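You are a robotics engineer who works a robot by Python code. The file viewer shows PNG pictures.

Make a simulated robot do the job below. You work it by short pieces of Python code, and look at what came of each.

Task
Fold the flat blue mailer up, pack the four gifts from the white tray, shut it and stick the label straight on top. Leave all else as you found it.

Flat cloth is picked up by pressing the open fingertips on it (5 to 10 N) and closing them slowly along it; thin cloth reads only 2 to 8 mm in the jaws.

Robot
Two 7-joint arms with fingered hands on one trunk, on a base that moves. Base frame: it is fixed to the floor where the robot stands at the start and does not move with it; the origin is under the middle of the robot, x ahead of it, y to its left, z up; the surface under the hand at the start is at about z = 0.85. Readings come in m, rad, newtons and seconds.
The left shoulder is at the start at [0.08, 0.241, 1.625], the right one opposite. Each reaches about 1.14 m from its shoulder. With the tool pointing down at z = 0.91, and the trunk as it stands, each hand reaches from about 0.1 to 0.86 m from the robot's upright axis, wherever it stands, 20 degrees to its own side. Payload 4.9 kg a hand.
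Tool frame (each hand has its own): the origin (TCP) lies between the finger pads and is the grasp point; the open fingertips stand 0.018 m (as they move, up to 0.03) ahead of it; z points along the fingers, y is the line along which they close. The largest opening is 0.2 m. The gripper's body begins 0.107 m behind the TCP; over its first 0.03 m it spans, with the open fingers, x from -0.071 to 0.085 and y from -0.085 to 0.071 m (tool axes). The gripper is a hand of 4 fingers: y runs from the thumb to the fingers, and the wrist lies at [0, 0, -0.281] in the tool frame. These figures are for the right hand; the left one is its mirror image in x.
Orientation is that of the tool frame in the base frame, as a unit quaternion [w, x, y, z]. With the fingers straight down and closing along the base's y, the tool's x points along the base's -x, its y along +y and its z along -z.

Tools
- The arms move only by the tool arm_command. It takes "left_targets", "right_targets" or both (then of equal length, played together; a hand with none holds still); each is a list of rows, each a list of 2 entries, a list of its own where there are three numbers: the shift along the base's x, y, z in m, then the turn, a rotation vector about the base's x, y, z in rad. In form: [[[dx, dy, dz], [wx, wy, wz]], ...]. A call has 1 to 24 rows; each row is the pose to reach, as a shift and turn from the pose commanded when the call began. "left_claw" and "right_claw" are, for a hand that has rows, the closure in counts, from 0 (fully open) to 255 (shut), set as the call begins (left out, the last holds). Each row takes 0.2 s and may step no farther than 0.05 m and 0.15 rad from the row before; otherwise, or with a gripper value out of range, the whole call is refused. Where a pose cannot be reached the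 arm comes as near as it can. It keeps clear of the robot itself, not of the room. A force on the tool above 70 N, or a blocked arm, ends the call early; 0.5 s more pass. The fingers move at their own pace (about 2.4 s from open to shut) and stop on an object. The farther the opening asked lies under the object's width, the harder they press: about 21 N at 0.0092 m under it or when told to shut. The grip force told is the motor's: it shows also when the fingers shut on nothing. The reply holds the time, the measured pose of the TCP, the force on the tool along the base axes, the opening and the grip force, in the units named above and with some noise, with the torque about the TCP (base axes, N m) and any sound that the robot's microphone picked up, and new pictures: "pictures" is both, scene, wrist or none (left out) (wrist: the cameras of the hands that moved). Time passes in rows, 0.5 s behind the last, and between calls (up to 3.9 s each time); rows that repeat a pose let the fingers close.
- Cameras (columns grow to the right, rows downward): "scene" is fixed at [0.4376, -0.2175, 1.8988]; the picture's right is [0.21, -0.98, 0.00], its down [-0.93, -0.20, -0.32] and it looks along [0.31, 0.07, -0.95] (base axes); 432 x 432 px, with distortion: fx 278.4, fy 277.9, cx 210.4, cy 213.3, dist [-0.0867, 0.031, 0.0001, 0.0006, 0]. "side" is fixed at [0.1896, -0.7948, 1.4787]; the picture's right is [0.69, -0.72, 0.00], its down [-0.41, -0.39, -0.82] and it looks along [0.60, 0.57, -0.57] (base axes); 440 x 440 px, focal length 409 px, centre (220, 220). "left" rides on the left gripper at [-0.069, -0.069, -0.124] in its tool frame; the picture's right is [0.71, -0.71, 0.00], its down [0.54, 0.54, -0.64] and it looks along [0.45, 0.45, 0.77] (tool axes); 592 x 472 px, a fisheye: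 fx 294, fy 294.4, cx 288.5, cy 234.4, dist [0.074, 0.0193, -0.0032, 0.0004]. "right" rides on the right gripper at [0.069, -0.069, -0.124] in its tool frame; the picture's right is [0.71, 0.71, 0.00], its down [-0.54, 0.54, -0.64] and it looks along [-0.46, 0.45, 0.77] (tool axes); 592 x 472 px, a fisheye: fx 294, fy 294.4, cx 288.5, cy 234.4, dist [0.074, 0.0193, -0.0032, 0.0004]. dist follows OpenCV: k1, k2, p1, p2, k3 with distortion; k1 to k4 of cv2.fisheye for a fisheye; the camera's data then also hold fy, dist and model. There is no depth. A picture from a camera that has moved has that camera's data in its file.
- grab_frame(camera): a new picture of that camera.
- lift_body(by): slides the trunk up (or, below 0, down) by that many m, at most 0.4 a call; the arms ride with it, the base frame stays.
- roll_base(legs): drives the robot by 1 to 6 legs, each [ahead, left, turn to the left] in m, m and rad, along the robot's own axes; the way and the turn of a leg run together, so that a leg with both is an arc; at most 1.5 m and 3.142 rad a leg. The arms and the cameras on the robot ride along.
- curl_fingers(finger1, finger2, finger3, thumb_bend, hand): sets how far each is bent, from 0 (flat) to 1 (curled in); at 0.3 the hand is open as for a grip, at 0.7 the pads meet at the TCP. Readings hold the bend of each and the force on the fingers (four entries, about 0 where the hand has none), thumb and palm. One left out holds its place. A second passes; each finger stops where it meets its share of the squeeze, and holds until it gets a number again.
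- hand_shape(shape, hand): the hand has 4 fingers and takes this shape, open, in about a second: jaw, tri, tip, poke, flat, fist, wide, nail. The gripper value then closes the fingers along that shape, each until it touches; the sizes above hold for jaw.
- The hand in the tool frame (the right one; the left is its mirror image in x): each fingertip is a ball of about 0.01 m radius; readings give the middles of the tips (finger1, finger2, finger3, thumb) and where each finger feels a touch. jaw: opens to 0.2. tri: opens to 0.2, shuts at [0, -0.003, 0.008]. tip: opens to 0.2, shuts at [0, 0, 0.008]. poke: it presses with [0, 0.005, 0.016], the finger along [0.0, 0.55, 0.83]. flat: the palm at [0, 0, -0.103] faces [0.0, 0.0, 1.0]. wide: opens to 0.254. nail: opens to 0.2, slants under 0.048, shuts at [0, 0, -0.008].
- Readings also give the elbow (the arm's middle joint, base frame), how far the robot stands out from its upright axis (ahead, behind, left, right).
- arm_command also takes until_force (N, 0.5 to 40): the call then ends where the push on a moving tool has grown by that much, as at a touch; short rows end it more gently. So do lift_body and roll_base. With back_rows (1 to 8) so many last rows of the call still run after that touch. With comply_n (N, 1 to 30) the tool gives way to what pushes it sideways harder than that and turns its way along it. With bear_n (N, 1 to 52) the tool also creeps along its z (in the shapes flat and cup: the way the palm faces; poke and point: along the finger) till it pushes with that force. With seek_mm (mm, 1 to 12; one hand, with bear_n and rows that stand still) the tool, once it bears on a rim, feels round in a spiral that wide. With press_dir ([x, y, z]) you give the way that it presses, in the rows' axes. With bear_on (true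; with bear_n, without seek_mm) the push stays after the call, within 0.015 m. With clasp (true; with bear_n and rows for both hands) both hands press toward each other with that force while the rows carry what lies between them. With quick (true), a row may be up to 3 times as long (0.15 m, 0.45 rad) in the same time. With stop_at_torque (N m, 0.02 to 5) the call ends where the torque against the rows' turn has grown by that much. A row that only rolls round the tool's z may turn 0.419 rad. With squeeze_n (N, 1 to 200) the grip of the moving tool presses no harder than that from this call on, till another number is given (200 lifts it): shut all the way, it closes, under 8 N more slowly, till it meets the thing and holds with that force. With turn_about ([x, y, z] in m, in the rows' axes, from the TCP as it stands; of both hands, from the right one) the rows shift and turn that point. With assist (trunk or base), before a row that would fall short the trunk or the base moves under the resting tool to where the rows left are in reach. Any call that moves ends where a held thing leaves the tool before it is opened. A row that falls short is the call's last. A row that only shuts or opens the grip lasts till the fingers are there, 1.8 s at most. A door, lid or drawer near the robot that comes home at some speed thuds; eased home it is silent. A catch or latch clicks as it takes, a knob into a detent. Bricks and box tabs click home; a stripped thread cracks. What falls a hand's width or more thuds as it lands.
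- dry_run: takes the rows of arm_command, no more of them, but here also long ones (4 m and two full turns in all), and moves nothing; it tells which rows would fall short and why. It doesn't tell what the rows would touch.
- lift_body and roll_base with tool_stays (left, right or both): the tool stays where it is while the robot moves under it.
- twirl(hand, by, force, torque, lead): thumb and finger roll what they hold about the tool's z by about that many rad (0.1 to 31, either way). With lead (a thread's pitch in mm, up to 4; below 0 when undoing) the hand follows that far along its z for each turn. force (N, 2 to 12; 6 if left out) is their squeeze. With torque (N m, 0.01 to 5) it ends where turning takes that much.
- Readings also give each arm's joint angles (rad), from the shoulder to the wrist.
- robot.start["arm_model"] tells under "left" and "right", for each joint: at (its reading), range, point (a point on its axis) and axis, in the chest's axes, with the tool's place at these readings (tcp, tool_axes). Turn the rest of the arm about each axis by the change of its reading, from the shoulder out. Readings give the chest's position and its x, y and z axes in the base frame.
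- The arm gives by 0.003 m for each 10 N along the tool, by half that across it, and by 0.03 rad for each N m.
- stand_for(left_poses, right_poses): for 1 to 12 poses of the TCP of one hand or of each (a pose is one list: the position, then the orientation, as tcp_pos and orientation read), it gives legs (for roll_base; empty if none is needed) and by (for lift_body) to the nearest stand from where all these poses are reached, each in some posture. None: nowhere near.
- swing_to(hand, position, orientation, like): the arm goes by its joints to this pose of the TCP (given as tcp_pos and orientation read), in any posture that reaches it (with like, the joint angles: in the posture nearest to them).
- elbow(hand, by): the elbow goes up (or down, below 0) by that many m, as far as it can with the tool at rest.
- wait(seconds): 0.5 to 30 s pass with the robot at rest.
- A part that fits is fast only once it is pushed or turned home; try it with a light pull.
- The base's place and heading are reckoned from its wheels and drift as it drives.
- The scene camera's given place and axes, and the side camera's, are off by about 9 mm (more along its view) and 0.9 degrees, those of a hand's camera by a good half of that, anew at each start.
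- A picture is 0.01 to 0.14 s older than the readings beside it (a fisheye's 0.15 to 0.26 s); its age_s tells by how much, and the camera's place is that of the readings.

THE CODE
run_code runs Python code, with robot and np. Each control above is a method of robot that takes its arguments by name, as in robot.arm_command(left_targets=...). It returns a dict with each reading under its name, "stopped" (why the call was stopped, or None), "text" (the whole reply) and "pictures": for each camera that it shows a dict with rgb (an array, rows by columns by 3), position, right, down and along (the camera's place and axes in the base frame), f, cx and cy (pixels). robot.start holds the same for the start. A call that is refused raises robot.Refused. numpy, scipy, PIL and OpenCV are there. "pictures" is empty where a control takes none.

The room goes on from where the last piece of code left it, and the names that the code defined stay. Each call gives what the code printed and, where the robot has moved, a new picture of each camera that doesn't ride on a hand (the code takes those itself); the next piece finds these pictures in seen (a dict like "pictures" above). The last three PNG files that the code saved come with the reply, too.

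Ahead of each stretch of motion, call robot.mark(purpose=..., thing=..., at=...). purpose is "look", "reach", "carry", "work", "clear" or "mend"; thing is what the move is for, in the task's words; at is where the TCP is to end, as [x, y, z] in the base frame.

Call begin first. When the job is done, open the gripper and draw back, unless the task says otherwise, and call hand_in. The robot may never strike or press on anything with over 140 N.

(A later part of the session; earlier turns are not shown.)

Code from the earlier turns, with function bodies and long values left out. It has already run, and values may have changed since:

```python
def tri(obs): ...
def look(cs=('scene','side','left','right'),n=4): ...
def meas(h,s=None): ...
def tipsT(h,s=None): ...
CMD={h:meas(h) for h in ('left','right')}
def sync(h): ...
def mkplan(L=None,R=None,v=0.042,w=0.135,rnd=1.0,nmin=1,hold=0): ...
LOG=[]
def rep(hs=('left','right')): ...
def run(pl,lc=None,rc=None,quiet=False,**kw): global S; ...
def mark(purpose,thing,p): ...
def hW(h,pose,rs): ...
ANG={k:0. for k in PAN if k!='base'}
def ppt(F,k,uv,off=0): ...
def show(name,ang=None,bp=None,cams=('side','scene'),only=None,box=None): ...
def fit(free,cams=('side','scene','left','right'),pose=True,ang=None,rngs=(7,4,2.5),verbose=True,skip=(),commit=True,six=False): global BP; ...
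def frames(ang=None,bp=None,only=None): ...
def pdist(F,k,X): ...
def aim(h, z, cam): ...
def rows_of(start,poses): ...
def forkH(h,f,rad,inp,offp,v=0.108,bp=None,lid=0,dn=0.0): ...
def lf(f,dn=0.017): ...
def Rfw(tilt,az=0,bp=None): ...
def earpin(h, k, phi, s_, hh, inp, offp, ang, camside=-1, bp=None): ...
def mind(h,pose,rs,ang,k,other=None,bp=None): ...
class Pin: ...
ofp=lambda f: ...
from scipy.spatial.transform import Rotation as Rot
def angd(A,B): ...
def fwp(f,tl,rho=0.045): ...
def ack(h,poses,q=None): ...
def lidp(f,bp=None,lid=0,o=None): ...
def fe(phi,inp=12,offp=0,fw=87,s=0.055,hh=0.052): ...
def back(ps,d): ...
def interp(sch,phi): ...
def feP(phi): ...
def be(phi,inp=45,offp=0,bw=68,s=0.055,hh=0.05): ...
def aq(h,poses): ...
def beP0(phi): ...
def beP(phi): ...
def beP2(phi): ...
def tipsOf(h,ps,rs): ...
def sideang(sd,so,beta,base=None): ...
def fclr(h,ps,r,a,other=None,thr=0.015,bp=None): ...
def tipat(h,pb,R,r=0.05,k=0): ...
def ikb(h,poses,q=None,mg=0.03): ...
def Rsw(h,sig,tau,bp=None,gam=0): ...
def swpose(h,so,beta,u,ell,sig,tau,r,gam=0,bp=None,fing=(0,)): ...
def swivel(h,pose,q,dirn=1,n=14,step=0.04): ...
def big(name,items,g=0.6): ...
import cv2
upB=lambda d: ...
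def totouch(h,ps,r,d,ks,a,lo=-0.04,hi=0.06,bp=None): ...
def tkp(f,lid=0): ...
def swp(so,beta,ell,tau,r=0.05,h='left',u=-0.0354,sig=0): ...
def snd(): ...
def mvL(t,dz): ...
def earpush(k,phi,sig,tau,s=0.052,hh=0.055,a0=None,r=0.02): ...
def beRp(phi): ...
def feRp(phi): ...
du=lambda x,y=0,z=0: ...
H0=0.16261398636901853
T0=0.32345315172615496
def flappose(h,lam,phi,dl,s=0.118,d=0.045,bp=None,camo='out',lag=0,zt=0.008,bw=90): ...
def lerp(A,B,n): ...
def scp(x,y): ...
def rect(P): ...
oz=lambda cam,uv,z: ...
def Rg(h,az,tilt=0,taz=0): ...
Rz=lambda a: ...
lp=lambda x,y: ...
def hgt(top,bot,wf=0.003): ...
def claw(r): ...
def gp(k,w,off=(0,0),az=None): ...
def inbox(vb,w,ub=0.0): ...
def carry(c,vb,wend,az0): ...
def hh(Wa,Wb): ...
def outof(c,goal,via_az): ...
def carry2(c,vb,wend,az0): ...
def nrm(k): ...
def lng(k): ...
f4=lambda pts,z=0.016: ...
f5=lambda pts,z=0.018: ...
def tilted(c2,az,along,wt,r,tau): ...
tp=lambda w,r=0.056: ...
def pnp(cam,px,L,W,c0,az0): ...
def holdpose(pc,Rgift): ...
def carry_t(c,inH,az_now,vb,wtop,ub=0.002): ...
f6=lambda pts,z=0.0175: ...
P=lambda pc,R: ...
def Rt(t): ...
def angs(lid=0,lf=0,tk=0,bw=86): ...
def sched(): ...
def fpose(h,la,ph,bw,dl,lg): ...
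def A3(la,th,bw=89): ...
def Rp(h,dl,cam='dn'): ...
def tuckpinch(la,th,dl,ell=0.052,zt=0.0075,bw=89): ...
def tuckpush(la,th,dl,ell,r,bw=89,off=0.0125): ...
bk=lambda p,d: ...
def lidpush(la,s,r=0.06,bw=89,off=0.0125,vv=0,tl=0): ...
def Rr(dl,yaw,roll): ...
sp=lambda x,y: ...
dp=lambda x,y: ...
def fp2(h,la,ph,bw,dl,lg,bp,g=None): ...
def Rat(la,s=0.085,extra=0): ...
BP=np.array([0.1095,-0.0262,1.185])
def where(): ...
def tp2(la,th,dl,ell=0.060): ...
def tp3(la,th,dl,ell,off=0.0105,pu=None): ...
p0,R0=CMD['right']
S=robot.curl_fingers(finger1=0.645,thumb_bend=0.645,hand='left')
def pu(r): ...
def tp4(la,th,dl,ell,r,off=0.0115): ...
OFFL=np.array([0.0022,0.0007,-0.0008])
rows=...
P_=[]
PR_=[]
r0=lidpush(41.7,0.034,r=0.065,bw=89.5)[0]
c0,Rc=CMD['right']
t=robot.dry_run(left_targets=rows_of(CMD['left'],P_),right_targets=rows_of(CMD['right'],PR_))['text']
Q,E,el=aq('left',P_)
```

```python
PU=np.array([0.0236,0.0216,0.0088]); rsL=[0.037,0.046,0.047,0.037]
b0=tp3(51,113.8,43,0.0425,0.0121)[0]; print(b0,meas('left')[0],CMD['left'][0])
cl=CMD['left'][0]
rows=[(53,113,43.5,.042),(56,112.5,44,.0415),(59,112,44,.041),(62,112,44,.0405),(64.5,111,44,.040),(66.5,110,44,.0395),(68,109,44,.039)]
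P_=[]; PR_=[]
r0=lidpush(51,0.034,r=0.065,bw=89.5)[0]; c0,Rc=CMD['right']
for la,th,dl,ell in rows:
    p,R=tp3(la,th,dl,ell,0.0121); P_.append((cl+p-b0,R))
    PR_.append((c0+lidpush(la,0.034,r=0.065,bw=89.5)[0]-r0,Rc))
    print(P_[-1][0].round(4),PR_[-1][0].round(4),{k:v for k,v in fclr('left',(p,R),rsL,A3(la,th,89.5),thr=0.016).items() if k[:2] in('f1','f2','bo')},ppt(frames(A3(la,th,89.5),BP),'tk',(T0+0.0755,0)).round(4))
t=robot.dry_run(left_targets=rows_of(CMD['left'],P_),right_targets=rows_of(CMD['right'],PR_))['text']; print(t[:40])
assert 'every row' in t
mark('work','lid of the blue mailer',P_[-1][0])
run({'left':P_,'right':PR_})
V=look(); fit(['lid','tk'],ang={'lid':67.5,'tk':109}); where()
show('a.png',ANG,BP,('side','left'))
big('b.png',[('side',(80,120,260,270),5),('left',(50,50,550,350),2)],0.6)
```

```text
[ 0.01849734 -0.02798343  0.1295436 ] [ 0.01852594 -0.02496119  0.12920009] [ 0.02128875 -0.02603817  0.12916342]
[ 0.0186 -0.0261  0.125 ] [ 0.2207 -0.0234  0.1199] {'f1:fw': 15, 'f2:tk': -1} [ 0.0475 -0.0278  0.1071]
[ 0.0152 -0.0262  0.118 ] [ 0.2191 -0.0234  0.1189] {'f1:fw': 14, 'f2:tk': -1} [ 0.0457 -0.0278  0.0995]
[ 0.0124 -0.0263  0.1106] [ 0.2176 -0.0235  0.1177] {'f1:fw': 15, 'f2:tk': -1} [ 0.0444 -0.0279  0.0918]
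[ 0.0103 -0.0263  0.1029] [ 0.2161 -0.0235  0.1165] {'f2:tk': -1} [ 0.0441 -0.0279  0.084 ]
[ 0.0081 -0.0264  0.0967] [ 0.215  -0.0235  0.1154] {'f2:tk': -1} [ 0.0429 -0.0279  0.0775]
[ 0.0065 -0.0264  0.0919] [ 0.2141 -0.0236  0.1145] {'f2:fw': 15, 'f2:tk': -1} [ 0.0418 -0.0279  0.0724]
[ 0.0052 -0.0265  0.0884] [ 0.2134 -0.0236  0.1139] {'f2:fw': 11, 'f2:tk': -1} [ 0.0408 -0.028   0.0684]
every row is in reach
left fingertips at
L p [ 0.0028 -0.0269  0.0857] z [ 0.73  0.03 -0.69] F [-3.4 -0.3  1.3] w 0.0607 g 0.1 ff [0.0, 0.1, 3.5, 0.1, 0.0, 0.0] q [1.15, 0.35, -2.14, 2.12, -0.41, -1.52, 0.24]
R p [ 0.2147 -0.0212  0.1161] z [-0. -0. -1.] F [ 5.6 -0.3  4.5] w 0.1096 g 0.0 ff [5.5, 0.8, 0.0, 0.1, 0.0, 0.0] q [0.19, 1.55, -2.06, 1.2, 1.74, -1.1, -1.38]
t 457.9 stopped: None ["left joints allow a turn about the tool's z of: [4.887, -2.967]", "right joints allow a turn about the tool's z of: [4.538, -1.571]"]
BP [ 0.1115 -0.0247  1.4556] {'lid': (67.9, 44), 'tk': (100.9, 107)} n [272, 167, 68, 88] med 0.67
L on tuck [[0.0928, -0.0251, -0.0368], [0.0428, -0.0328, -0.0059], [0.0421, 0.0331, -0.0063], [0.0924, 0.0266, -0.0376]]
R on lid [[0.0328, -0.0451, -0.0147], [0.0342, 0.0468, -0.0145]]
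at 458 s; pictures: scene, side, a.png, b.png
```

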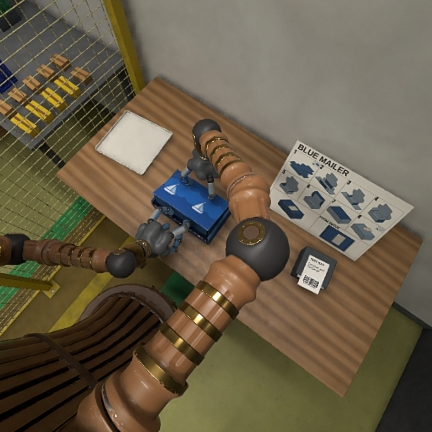

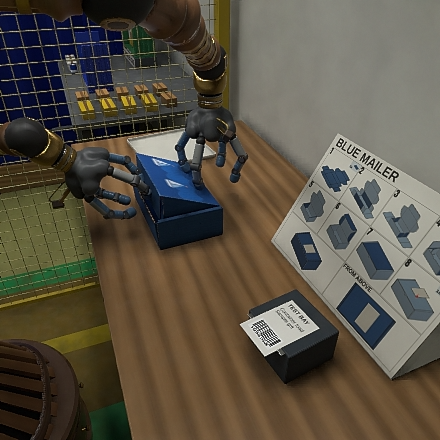

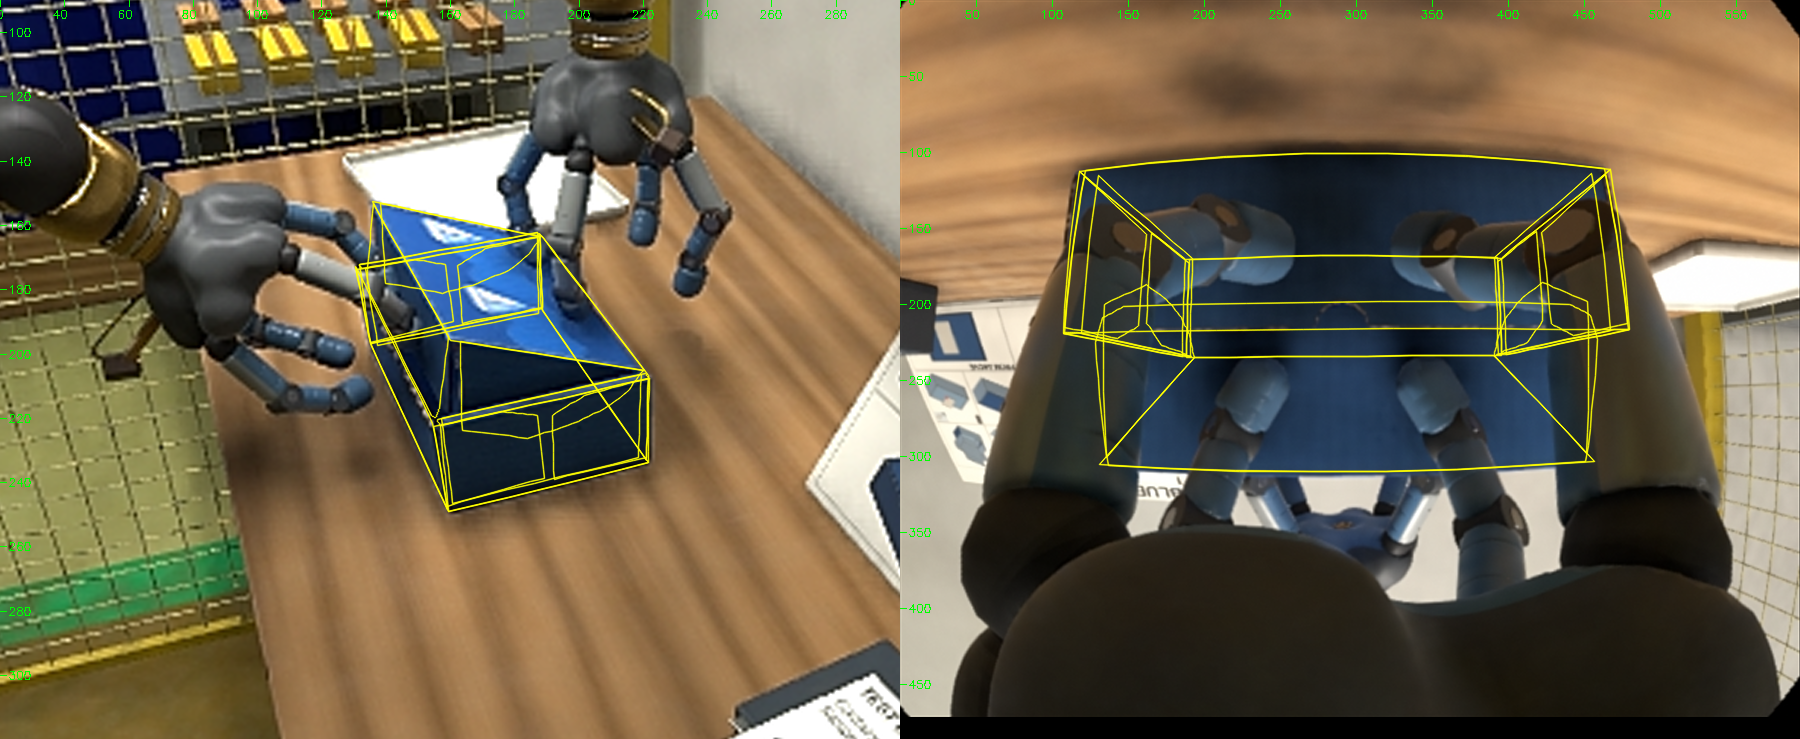

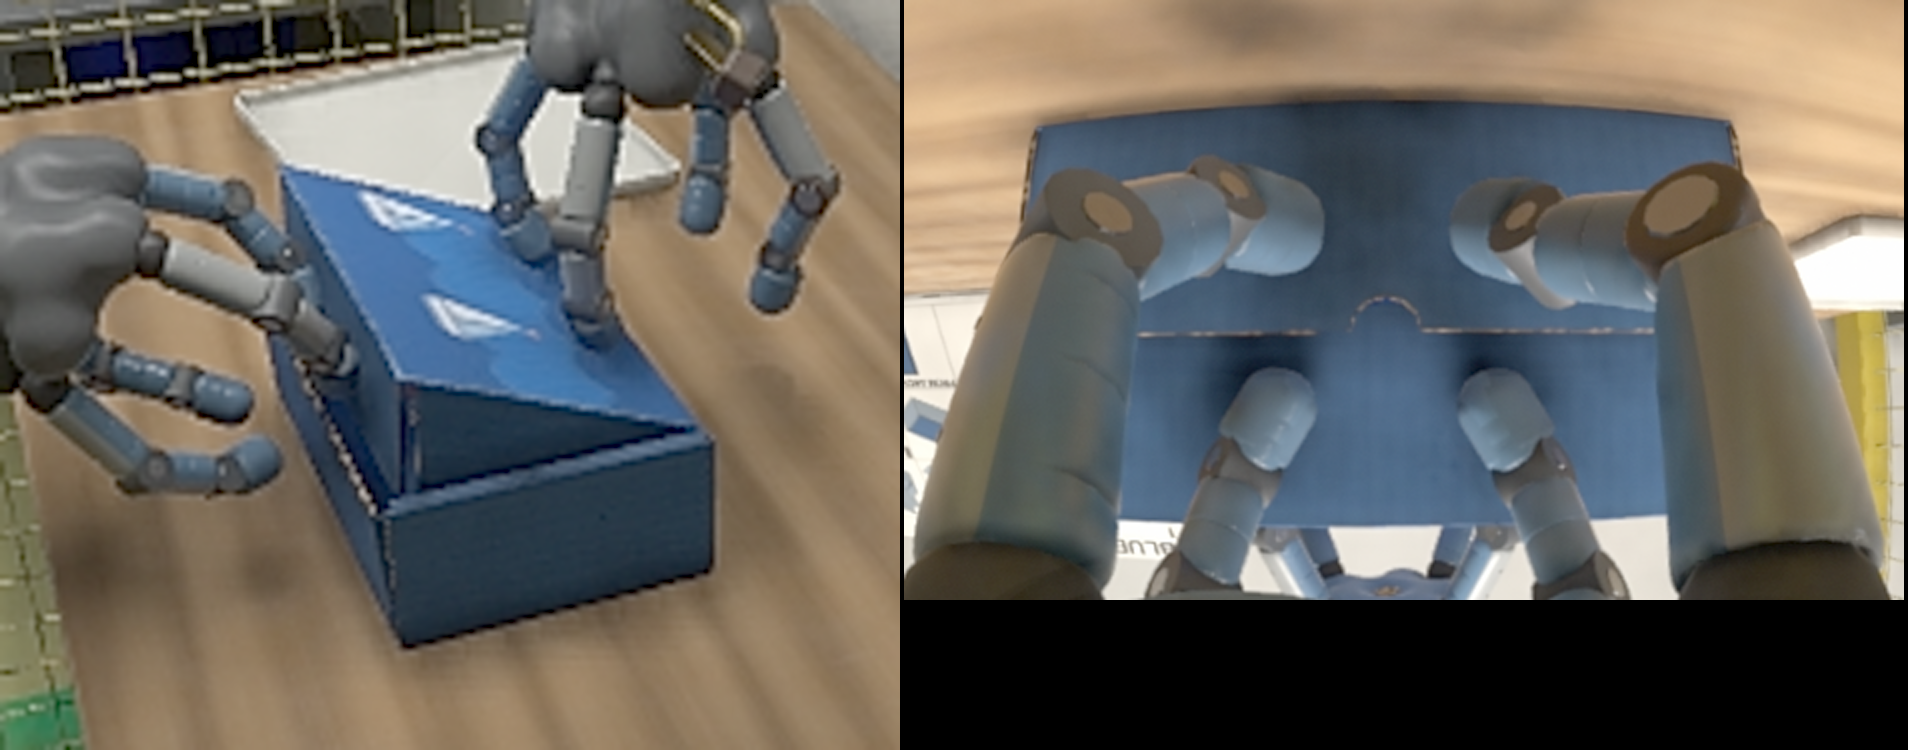

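```python
ANG['tk']=108
PLo=np.array([-0.0187,-0.0188,0.008])
def lowtip(u,w,dl,v=None):
    R=Rp('left',dl); v=BP[1]-0.002 if v is None else v
    return (np.array([u,v,w])-R@PLo,R)
def lidlow(la,s,dl,off=0.0125):
    F=frames(A3(la,100,89.5),BP); P=ppt(F,'lid',(H0+s,0))-off*F['lid'][0][:,2]; R=Rp('left',dl); return (P-R@PLo,R)
cl=CMD['left']
wps=[(cl[0]+[-0.008,0,-0.002],cl[1]),(cl[0]+[-0.02,0,0.008],cl[1]),lowtip(-0.03,0.115,48),lowtip(0.005,0.165,57),lowtip(0.05,0.17,64),lidlow(69,0.147,65,0.0165)]
c0,Rc=CMD['right']
pl=mkplan(L=wps,v=0.022,w=0.1)
n=len(pl['left'])
first=[(cl[0]+[-0.004,0,-0.002],cl[1]),(cl[0]+[-0.011,0,-0.001],cl[1])]
CM0=CMD['left']; CMD['left']=first[-1]; pl=mkplan(L=wps[1:],v=0.024,w=0.1); CMD['left']=CM0
pl['left']=first+pl['left']; n=len(pl['left'])
pl['right']=[(c0+np.array([0.0005,0,-0.003])*min(1,(i+1)/2),Rc) for i in range(n)]
for ps in pl['left']: print(ps[0].round(3),{k:v for k,v in fclr('left',ps,rsL,A3(69,97,89.5),other=hW('right',meas('right'),[0.065]*4),thr=0.014).items() if k[:2] in('f1','f2','bo','ot')})
t=robot.dry_run(left_targets=rows_of(CMD['left'],pl['left']))['text']; print(n,t[:40])
Q,E,el=aq('left',pl['left']); print(np.round(Q[-1],2),np.round(el[-1],3))
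```

```text
[ 0.001 -0.026  0.086] {'f2:fw': 9, 'f2:tk': -8}
[-0.006 -0.026  0.087] {'f2:fw': 10, 'f2:tk': -1}
[-0.013 -0.026  0.108] {'f2:tk': 10}
[-0.013 -0.026  0.13 ] {}
[-0.005 -0.026  0.15 ] {}
[ 0.009 -0.026  0.168] {}
[ 0.026 -0.026  0.182] {}
[ 0.047 -0.026  0.188] {}
[ 0.068 -0.026  0.183] {'f1:lid': 10, 'f1:tk': 10, 'other': 39}
[ 0.084 -0.025  0.17 ] {'f1:lid': 3, 'f1:tk': 7, 'other': 22}
10 every row is in reach
left fingertips at
[ 1.71 -0.55 -1.95  1.98 -0.59 -1.68 -0.82] [-0.405 -0.027  0.238]
at 458 s; pictures: scene, side
```

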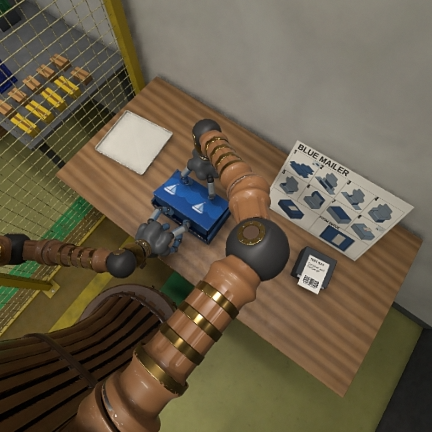

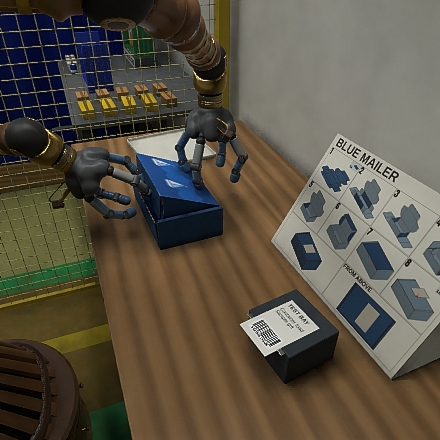

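```python
for dl in (44,48,52):
    wps=[(cl[0]+[-0.02,0,0.008],cl[1]),lowtip(-0.03,0.115,45),lowtip(0.005,0.163,dl),lowtip(0.045,0.168,dl),lidlow(69,0.149,dl,0.016)]
    CM0=CMD['left']; CMD['left']=first[-1]; pl=mkplan(L=wps,v=0.024,w=0.1); CMD['left']=CM0
    pl['left']=first+pl['left']
    dn=[lidlow(la,0.149,dl,0.011) for la in (72,76,80,84,88,90)]
    Q,E,el=aq('left',pl['left']+dn); print(dl,np.round(Q[len(pl['left'])-1],2),np.round(el[len(pl['left'])-1],3),np.round(Q[-1],2),np.round(el[-1],3))
    ps=lidlow(69,0.149,dl,0.0125); W=hW('left',ps,rsL); m=W[:,4]<3; F=frames(A3(69,97,89.5),BP)
    print(((pdist(F,'lid',W[m,:3])-W[m,3])*1000).round(0)[-8:],fclr('left',ps,rsL,A3(69,97,89.5),other=hW('right',meas('right'),[0.065]*4),thr=0.02))
```

```text
44 [ 1.28 -0.24 -1.76  2.13 -0.53 -1.39 -0.5 ] [-0.473  0.093  0.177] [ 0.81 -0.15 -1.35  2.07 -0.51 -1.3  -0.35] [-0.491  0.141  0.167]
[24. 16.  9.  9.  3. -0. -1. -1.] {'f1:lid': -1, 'f1:tk': 0, 'th:lid': -1, 'th:tk': 0, 'other': 38}
48 [ 1.39 -0.31 -1.81  2.11 -0.52 -1.44 -0.59] [-0.466  0.061  0.187] [ 1.11 -0.11 -1.66  2.06 -0.45 -1.41 -0.34] [-0.466  0.148  0.166]
[25. 17. 11. 10.  5.  1. -0. -1.] {'f1:lid': -1, 'f1:tk': 1, 'th:lid': -1, 'th:tk': 1, 'other': 35}
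52 [ 1.48 -0.38 -1.86  2.09 -0.53 -1.5  -0.66] [-0.455  0.035  0.198] [ 1.28 -0.22 -1.74  2.05 -0.46 -1.44 -0.48] [-0.47   0.1    0.175]
[26. 19. 12. 11.  6.  2.  0. -1.] {'f1:lid': -1, 'f1:tk': 1, 'th:lid': -1, 'th:tk': 1, 'other': 32}
at 458 s; pictures: none, as the robot has not moved
```

```python
dl=44
wps=[(cl[0]+[-0.02,0,0.008],cl[1]),lowtip(-0.03,0.115,dl),lowtip(0.005,0.163,dl),lowtip(0.043,0.168,dl),lidlow(68.5,0.150,dl,0.017)]
CM0=CMD['left']; CMD['left']=first[-1]; pl=mkplan(L=wps,v=0.024,w=0.1); CMD['left']=CM0
pl['left']=first+pl['left']; n=len(pl['left'])
pl['right']=[(c0+np.array([0.0005,0,-0.003])*min(1,(i+1)/2),Rc) for i in range(n)]
t=robot.dry_run(left_targets=rows_of(CMD['left'],pl['left']))['text']; print(n,t[:40])
assert 'every row' in t
mark('reach','lid of the blue mailer',pl['left'][-1][0])
run(pl)
V=look(); fit(['lid','tk'],ang={'lid':68.5,'tk':98}); where()
F=frames(ANG,BP); print(((tipsT('left')-F['lid'][1])@F['lid'][0]-[H0,0,0]).round(4))
show('a.png',ANG,BP,('side','left'))
big('b.png',[('side',(80,120,260,270),5),('left',(50,50,550,350),2)],0.6)
```

```text
10 every row is in reach
left fingertips at
L p [ 0.0743 -0.0259  0.1785] z [ 0.72  0.02 -0.7 ] F [-0.   0.5  1.2] w 0.055 g 0.1 ff [0.4, 0.1, 0.1, 0.0, 0.0, 0.0] q [1.26, -0.22, -1.76, 2.14, -0.53, -1.41, -0.49]
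R p [ 0.2144 -0.0218  0.1144] z [-0.01 -0.   -1.  ] F [ 3.5 -0.   9.4] w 0.1095 g 0.0 ff [8.5, 1.9, 0.1, 0.0, 0.0, 0.0] q [0.19, 1.54, -2.06, 1.19, 1.74, -1.11, -1.39]
t 460.7 stopped: None ["left joints allow a turn about the tool's z of: [2.618, -4.363]", "right joints allow a turn about the tool's z of: [4.538, -1.571]"]
BP [ 0.1115 -0.0246  1.2226] {'lid': (68.2, 43), 'tk': (100.3, 67)} n [262, 77, 68, 84] med 0.78
L on tuck [[-0.0135, -0.0262, 0.0141], [-0.0586, -0.0272, 0.0413], [-0.0574, 0.0253, 0.0412], [-0.0138, 0.0255, 0.0133]]
R on lid [[0.0338, -0.045, -0.0137], [0.0334, 0.046, -0.0125]]
[[ 0.1493 -0.0262 -0.0158]
 [ 0.1306 -0.0272 -0.065 ]
 [ 0.1305  0.0253 -0.0638]
 [ 0.1502  0.0255 -0.016 ]]
at 461 s; pictures: scene, side, a.png, b.png
```

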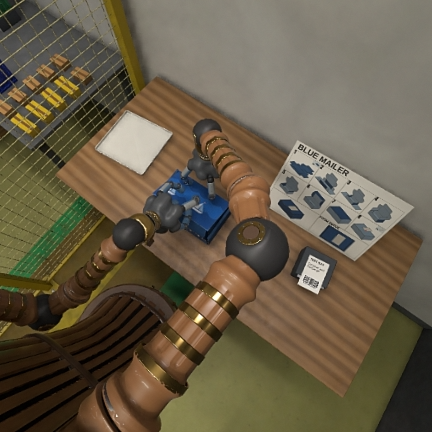

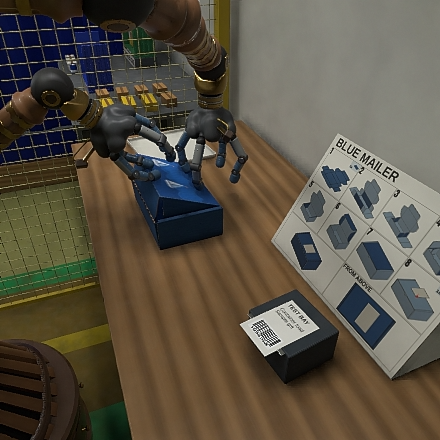

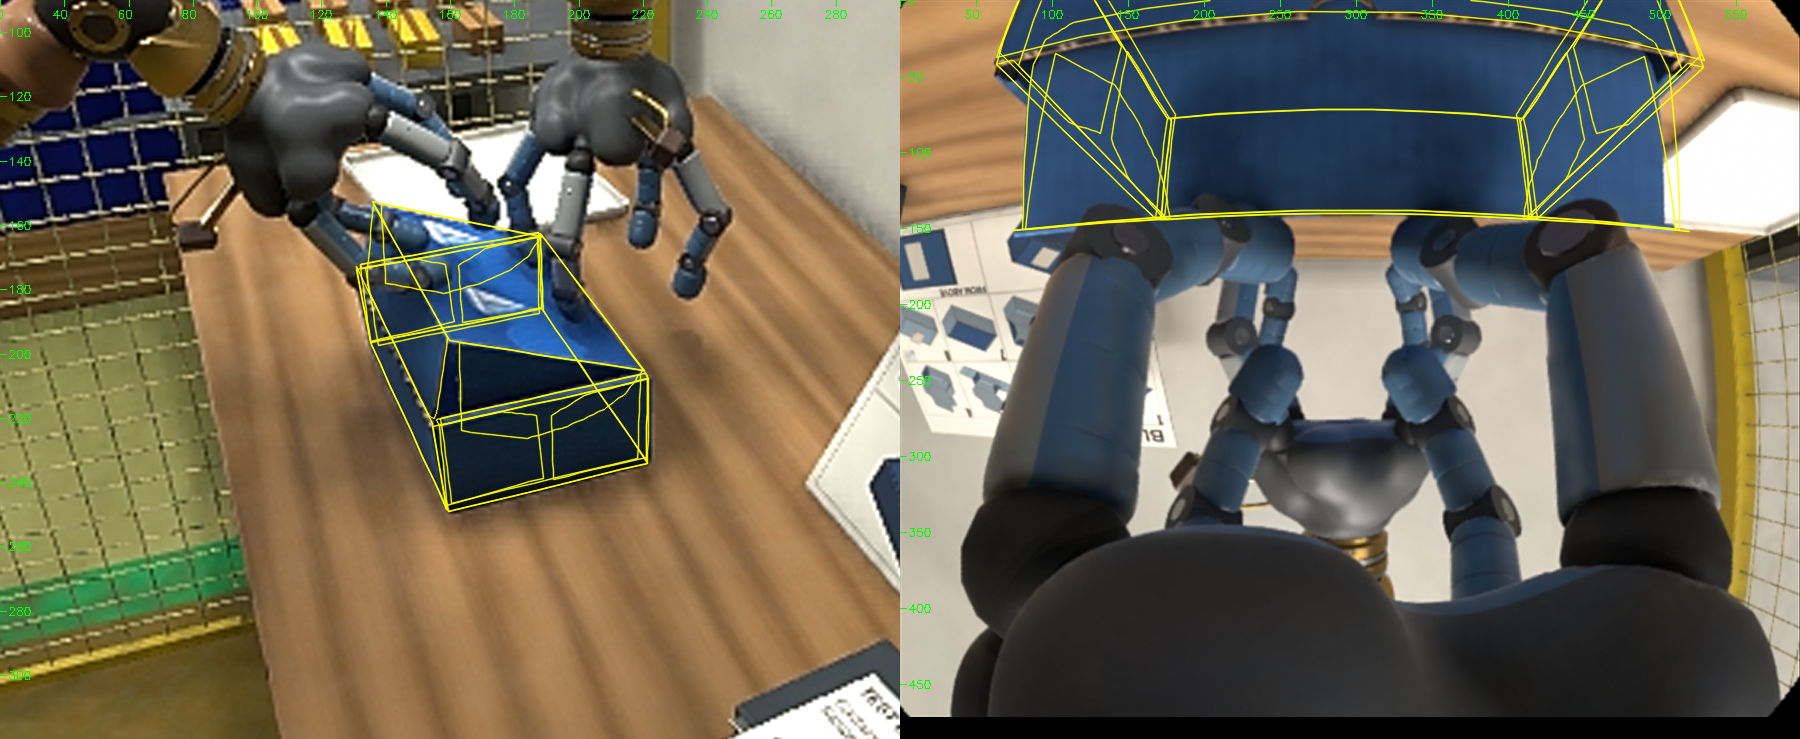

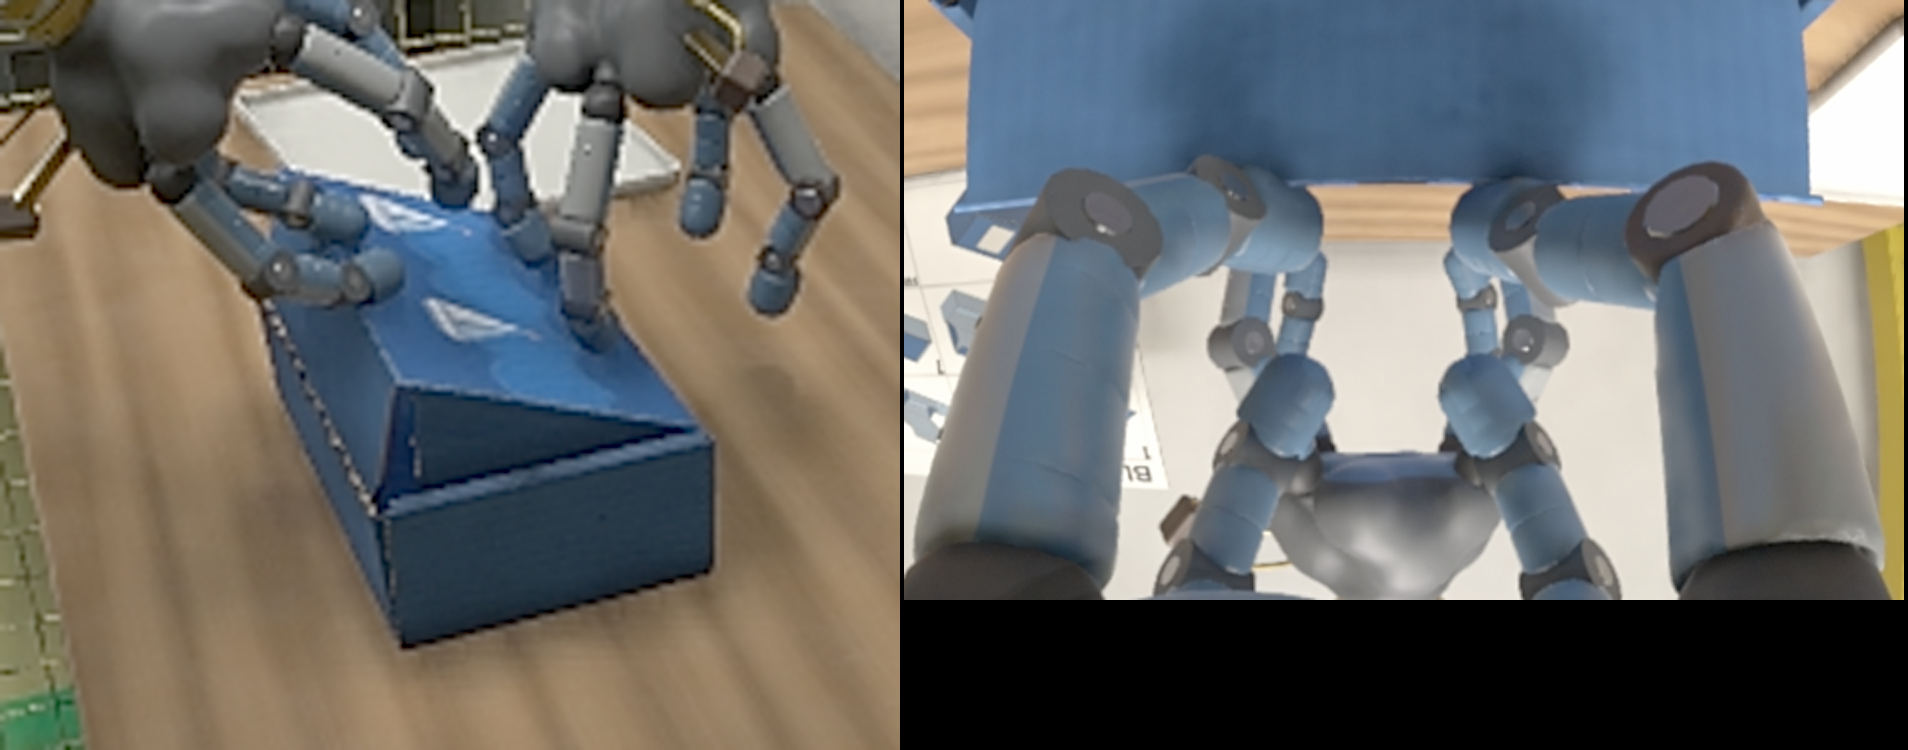

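```python
print(CMD['left'][0]-meas('left')[0]); sync('left')
P_=[lidlow(la,0.150,dl,off) for la,dl,off in [(70.5,44,.014),(73,44,.0135),(76,44.5,.013),(79,45,.0125),(82,45.5,.012),(85,46,.0115),(87.5,46,.011),(89.5,46,.010),(90.5,46,.008),(90.5,46,.005),(90.5,46,.002)]]
t=robot.dry_run(left_targets=rows_of(CMD['left'],P_))['text']; print(t[:40],P_[-1][0])
assert 'every row' in t
mark('work','lid of the blue mailer',P_[-3][0])
run({'left':P_},until_force=22); rep(('right',))
V=look(); fit(['lid'],ang={'lid':89.5,'tk':90})
F=frames(ANG,BP); print(((tipsT('left')-F['lid'][1])@F['lid'][0]-[H0,0,0]).round(4),tipsT('left').round(4))
show('a.png',ANG,BP,('side','left'))
big('b.png',[('side',(80,120,260,270),5),('left',(50,50,550,350),2)],0.6)
```

```text
[-0.00027323  0.00019449  0.00033549]
every row is in reach
left fingertips at [ 0.05757791 -0.0257866   0.10842545]
L p [ 0.0558 -0.0241  0.1141] z [ 0.7   0.02 -0.72] F [-0.8  0.7 13.9] w 0.0543 g 0.0 ff [4.6, 0.0, 0.0, 0.0, 8.7, 0.1] q [1.08, 0.15, -1.82, 2.08, -0.38, -1.47, -0.06]
t 464.3 stopped: None ["left joints allow a turn about the tool's z of: [4.712, -3.142]"]
R p [ 0.2132 -0.0202  0.1116] z [-0.  0. -1.] F [ 0.4 -0.4 -1.2] w 0.1096 g 0.0 ff [0.0, 0.1, 0.0, 0.0, 0.1, 0.0] q [0.19, 1.54, -2.07, 1.21, 1.73, -1.09, -1.38]
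t 464.3 stopped: None ["left joints allow a turn about the tool's z of: [4.712, -3.142]"]
BP [ 0.1102 -0.0273  1.3663] {'lid': (91.7, 61)} n [259, 140, 150, 101] med 1.00
[[ 0.149  -0.022  -0.0131]
 [ 0.1121 -0.0222 -0.0473]
 [ 0.1121  0.0303 -0.0458]
 [ 0.1493  0.0284 -0.0135]] [[ 0.0441 -0.0509  0.0922]
 [ 0.0802 -0.0502  0.1272]
 [ 0.079   0.0022  0.1257]
 [ 0.0426 -0.0005  0.0926]]
at 464 s; pictures: scene, side, a.png, b.png
```

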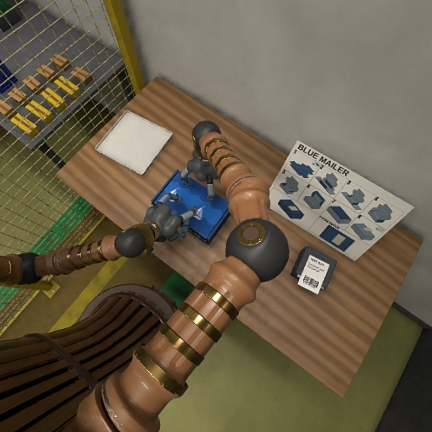

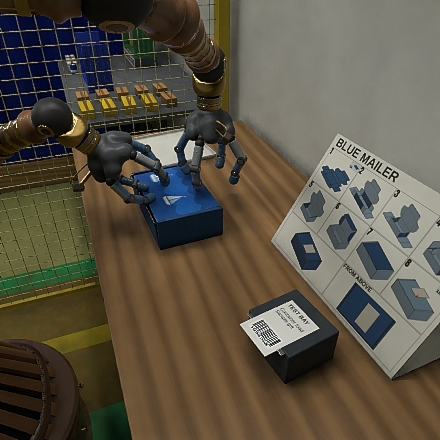

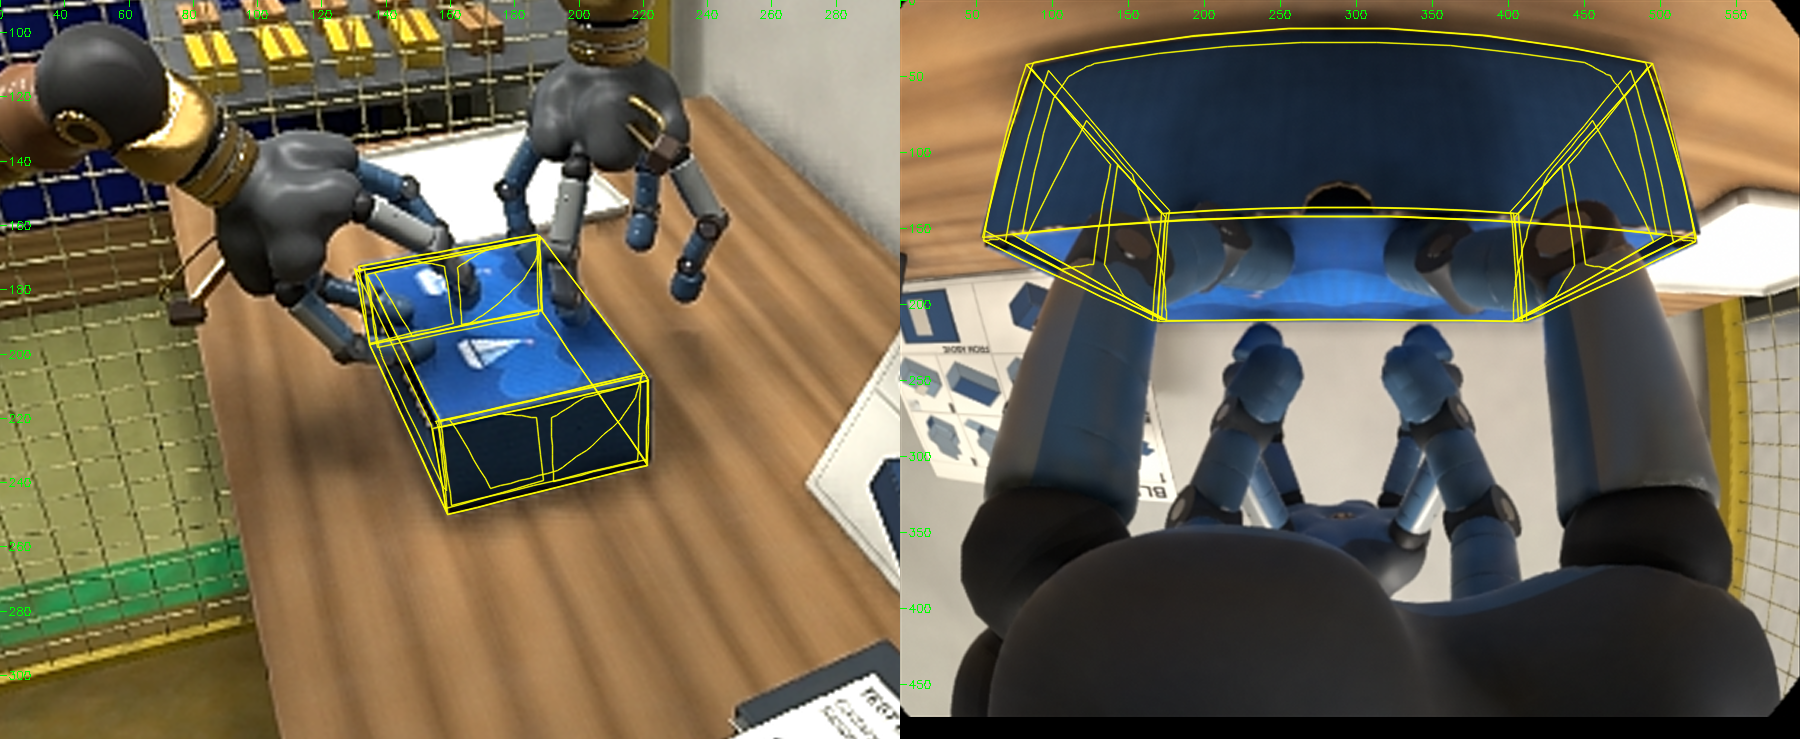

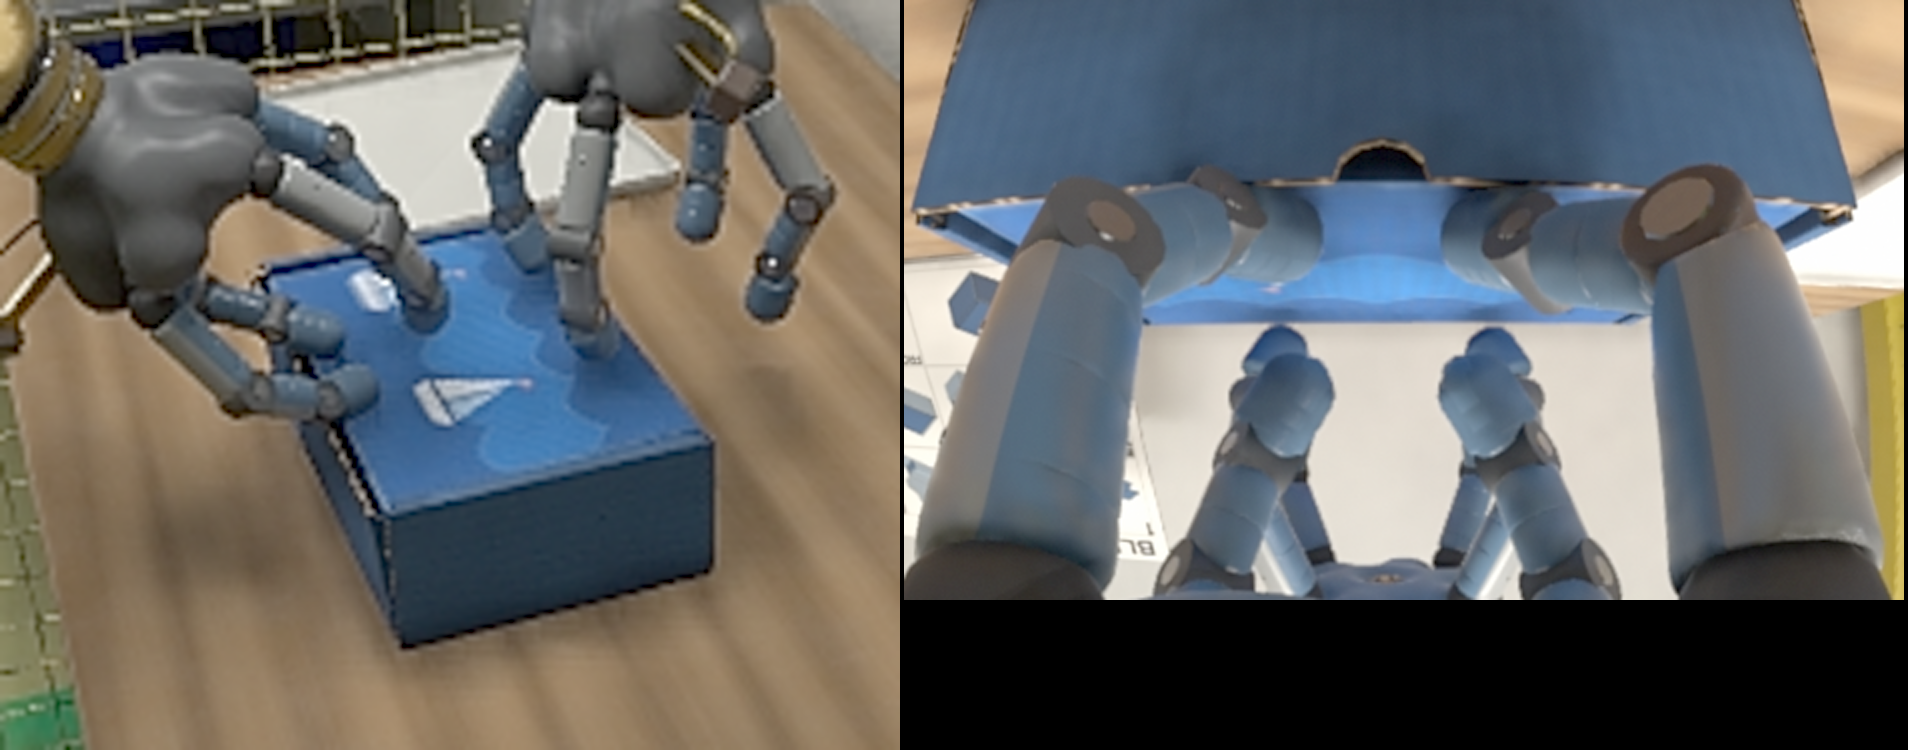

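```python
V=look(n=8)
big('a.png',[('side',(225,275,355,395),7),('scene',(285,235,350,305),10)],0.8)
big('b.png',[('side',(320,260,440,385),8)],0.9)
```

```text
at 464 s; pictures: a.png, b.png
```

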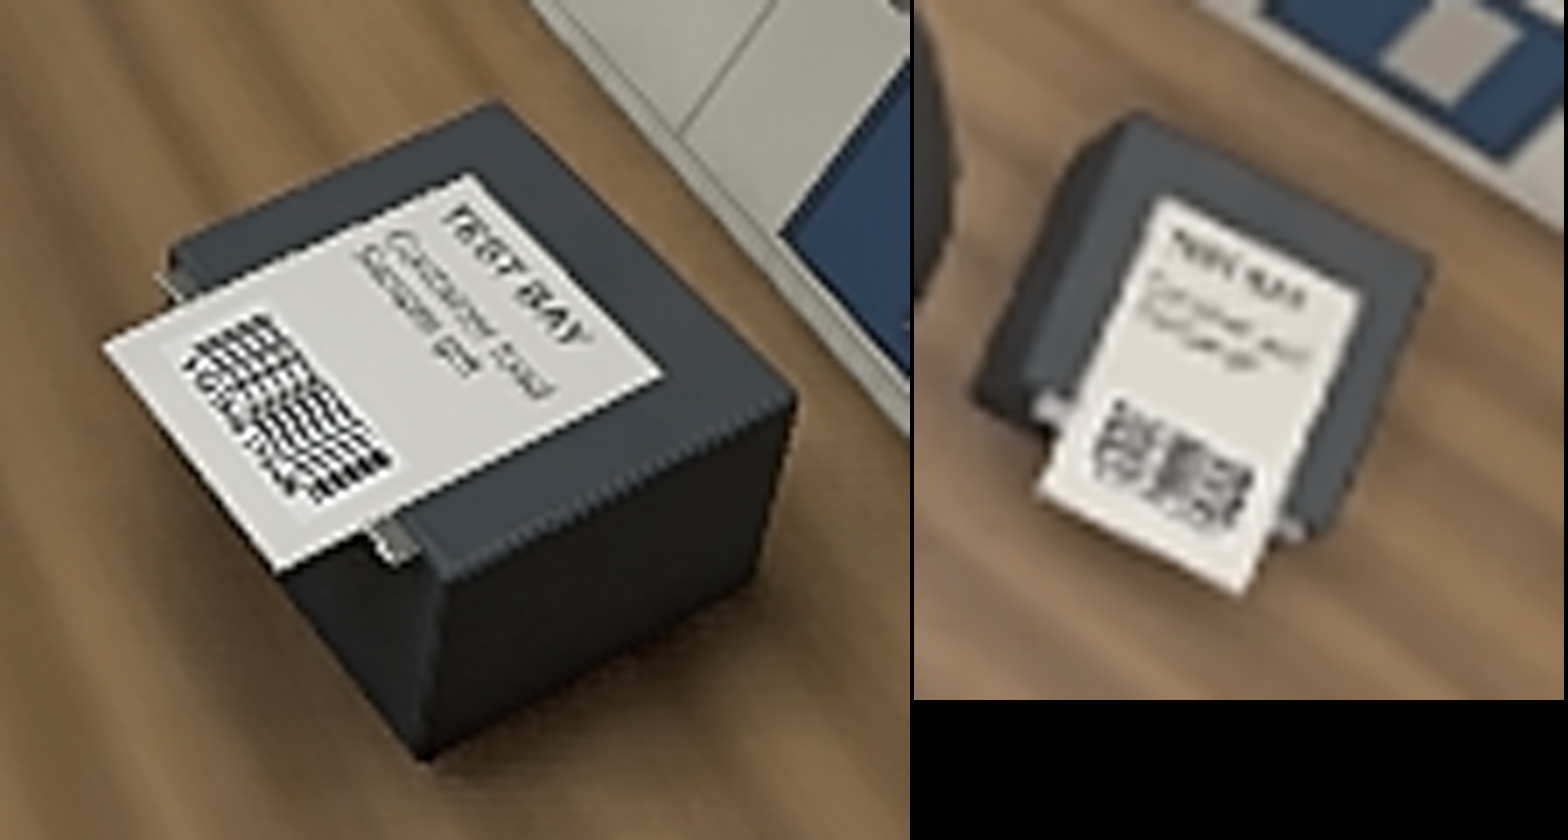

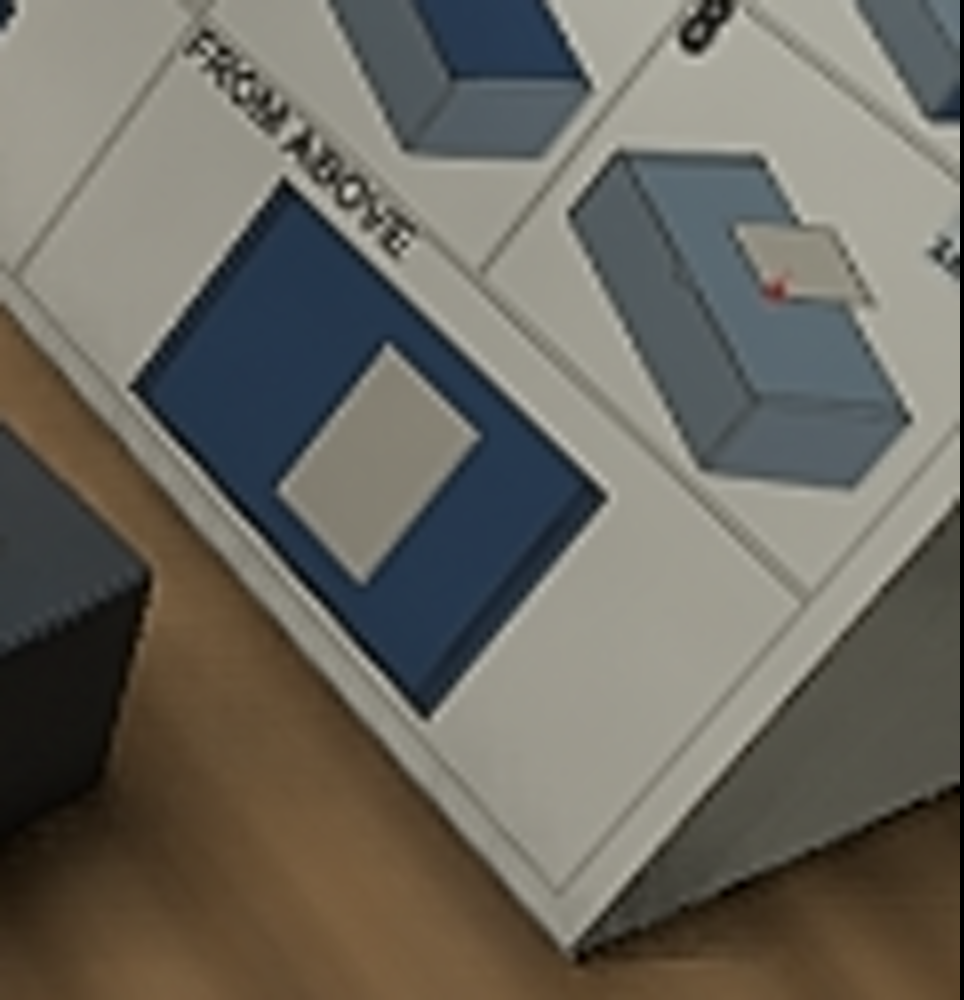

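```python
Hm=cv2.getPerspectiveTransform(np.float32([[284,176],[608,497],[428,720],[130,388]]),np.float32([[0.083,0.1325],[0.083,-0.1325],[-0.083,-0.1325],[-0.083,0.1325]]))
lab=cv2.perspectiveTransform(np.float32([[[389,343],[482,434],[362,586],[276,490]]]),Hm)[0]; print(lab.round(4),lab.mean(0))
sd=np.array([[103,345],[277,573],[665,374],[468,173]])/7+[225,275]-0.5+0.5/7
sc=(np.array([[1038,491],[1241,595],[1362,293],[1160,198]])-[914,0])/10+[285,235]-0.5+0.05
LC=[]
for a,b in zip(sd,sc):
    X,e=tri([(V['side'],a),(V['scene'],b)]); LC.append(X); print(X.round(4),e)
LC=np.array(LC); print(np.linalg.norm(LC-np.roll(LC,1,0),axis=1))
def Rl(dl,yaw,roll):
    z=np.array([np.cos(np.radians(dl))*np.cos(np.radians(yaw)),np.cos(np.radians(dl))*np.sin(np.radians(yaw)),-np.sin(np.radians(dl))])
    side=np.array([np.sin(np.radians(yaw)),-np.cos(np.radians(yaw)),0])
    return Rot.from_rotvec(z*np.radians(roll)).as_matrix()@aim('right',z,side)
for roll in (0,-90,90):
    R=Rl(10,8.5,roll); print(roll,(R@[0.069,-0.069,0]).round(3))
sync('right')
for roll in (0,-90):
  for dl in (5,12,20):
    wps=[(np.array([0.2,-0.04,0.16]),CMD['right'][1]),(np.array([0.13,-0.27,0.22]),Rl(55,4,0)),(np.array([0.06,-0.48,0.15]),Rl(dl+12,8.5,roll*0.6)),(np.array([0.05,-0.543,0.085]),Rl(dl,8.5,roll)),(np.array([0.105,-0.535,0.074]),Rl(dl,8.5,roll))]
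    p1=mkplan(R=wps)['right']; CM0=CMD['right']; CMD['right']=p1[-1]
    p2=mkplan(R=[(np.array([0.08,-0.53,0.13]),Rl(dl,8.5,roll)),(np.array([0.04,-0.3,0.16]),Rl(18,4,roll)),(np.array([0.055,-0.05,0.125]),Rl(20,1.4,roll))])['right']; CMD['right']=CM0
    Q,E,el=aq('right',p1+p2); n=len(p1)
    print(roll,dl,n,'pick',Q[n-1].round(2),el[n-1].round(2),'place',Q[-1].round(2),el[-1].round(2),'err',np.max(E,0).round(4),'min|q6|',np.abs(Q[:,5]).min().round(2),'maxstep',np.abs(np.diff(Q,axis=0)).max().round(2))
```

```text
[[ 0.0562  0.0179]
 [ 0.0574 -0.0572]
 [-0.0579 -0.0566]
 [-0.0571  0.0186]] [-0.00037607 -0.01931591]
[ 0.0943 -0.4978  0.0749] [array([-0.2,  0.1]), array([ 0.1, -0.1])]
[ 0.1055 -0.5732  0.0745] [array([ 0., -0.]), array([-0.,  0.])]
[ 0.2207 -0.5556  0.075 ] [array([ 0.3, -0.1]), array([-0.1,  0.1])]
[ 0.2074 -0.4795  0.0758] [array([-0.1,  0. ]), array([ 0., -0.])]
[0.11464649 0.07627736 0.11648701 0.07723524]
0 [ 0.014 -0.097  0.   ]
-90 [0.017 0.003 0.096]
90 [-0.017 -0.003 -0.096]
0 5 17 pick [ 1.67  1.07 -2.34  1.56 -1.87 -0.6   0.51] [-0.47 -0.65  0.37] place [ 1.25  0.49 -2.29  2.05 -0.78 -1.23 -1.07] [-0.38 -0.43  0.2 ] err 0.0009 min|q6| 0.33 maxstep 0.53
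0 12 17 pick [ 1.87  0.75 -2.07  1.66 -0.55  0.15 -1.17] [-0.52 -0.56  0.27] place [ 1.39  0.42 -2.36  2.05 -0.8  -1.16 -1.15] [-0.41 -0.42  0.19] err 0.2394 min|q6| 0.01 maxstep 0.42
0 20 17 pick [ 1.84  0.98 -2.14  1.73 -0.91 -0.06 -0.58] [-0.53 -0.62  0.34] place [ 1.3   0.46 -2.32  2.05 -0.79 -1.2  -1.1 ] [-0.4  -0.43  0.2 ] err 0.0309 min|q6| 0.06 maxstep 0.22
-90 5 23 pick [ 1.48  1.22 -2.51  1.56 -1.59 -0.85 -1.12] [-0.41 -0.67  0.43] place [ 0.97  0.67 -2.22  2.05 -0.69 -1.4  -2.45] [-0.3  -0.46  0.24] err 0.0005 min|q6| 0.77 maxstep 0.22
-90 12 22 pick [ 1.46  1.3  -2.52  1.65 -1.44 -0.75 -1.2 ] [-0.4  -0.69  0.46] place [ 0.9   0.73 -2.22  2.05 -0.66 -1.45 -2.38] [-0.27 -0.46  0.26] err 0.0003 min|q6| 0.74 maxstep 0.23
-90 20 22 pick [ 1.42  1.4  -2.53  1.73 -1.23 -0.66 -1.3 ] [-0.38 -0.69  0.5 ] place [ 0.82  0.8  -2.23  2.05 -0.62 -1.51 -2.31] [-0.24 -0.47  0.28] err 0.0002 min|q6| 0.66 maxstep 0.22
at 464 s; pictures: none, as the robot has not moved
```

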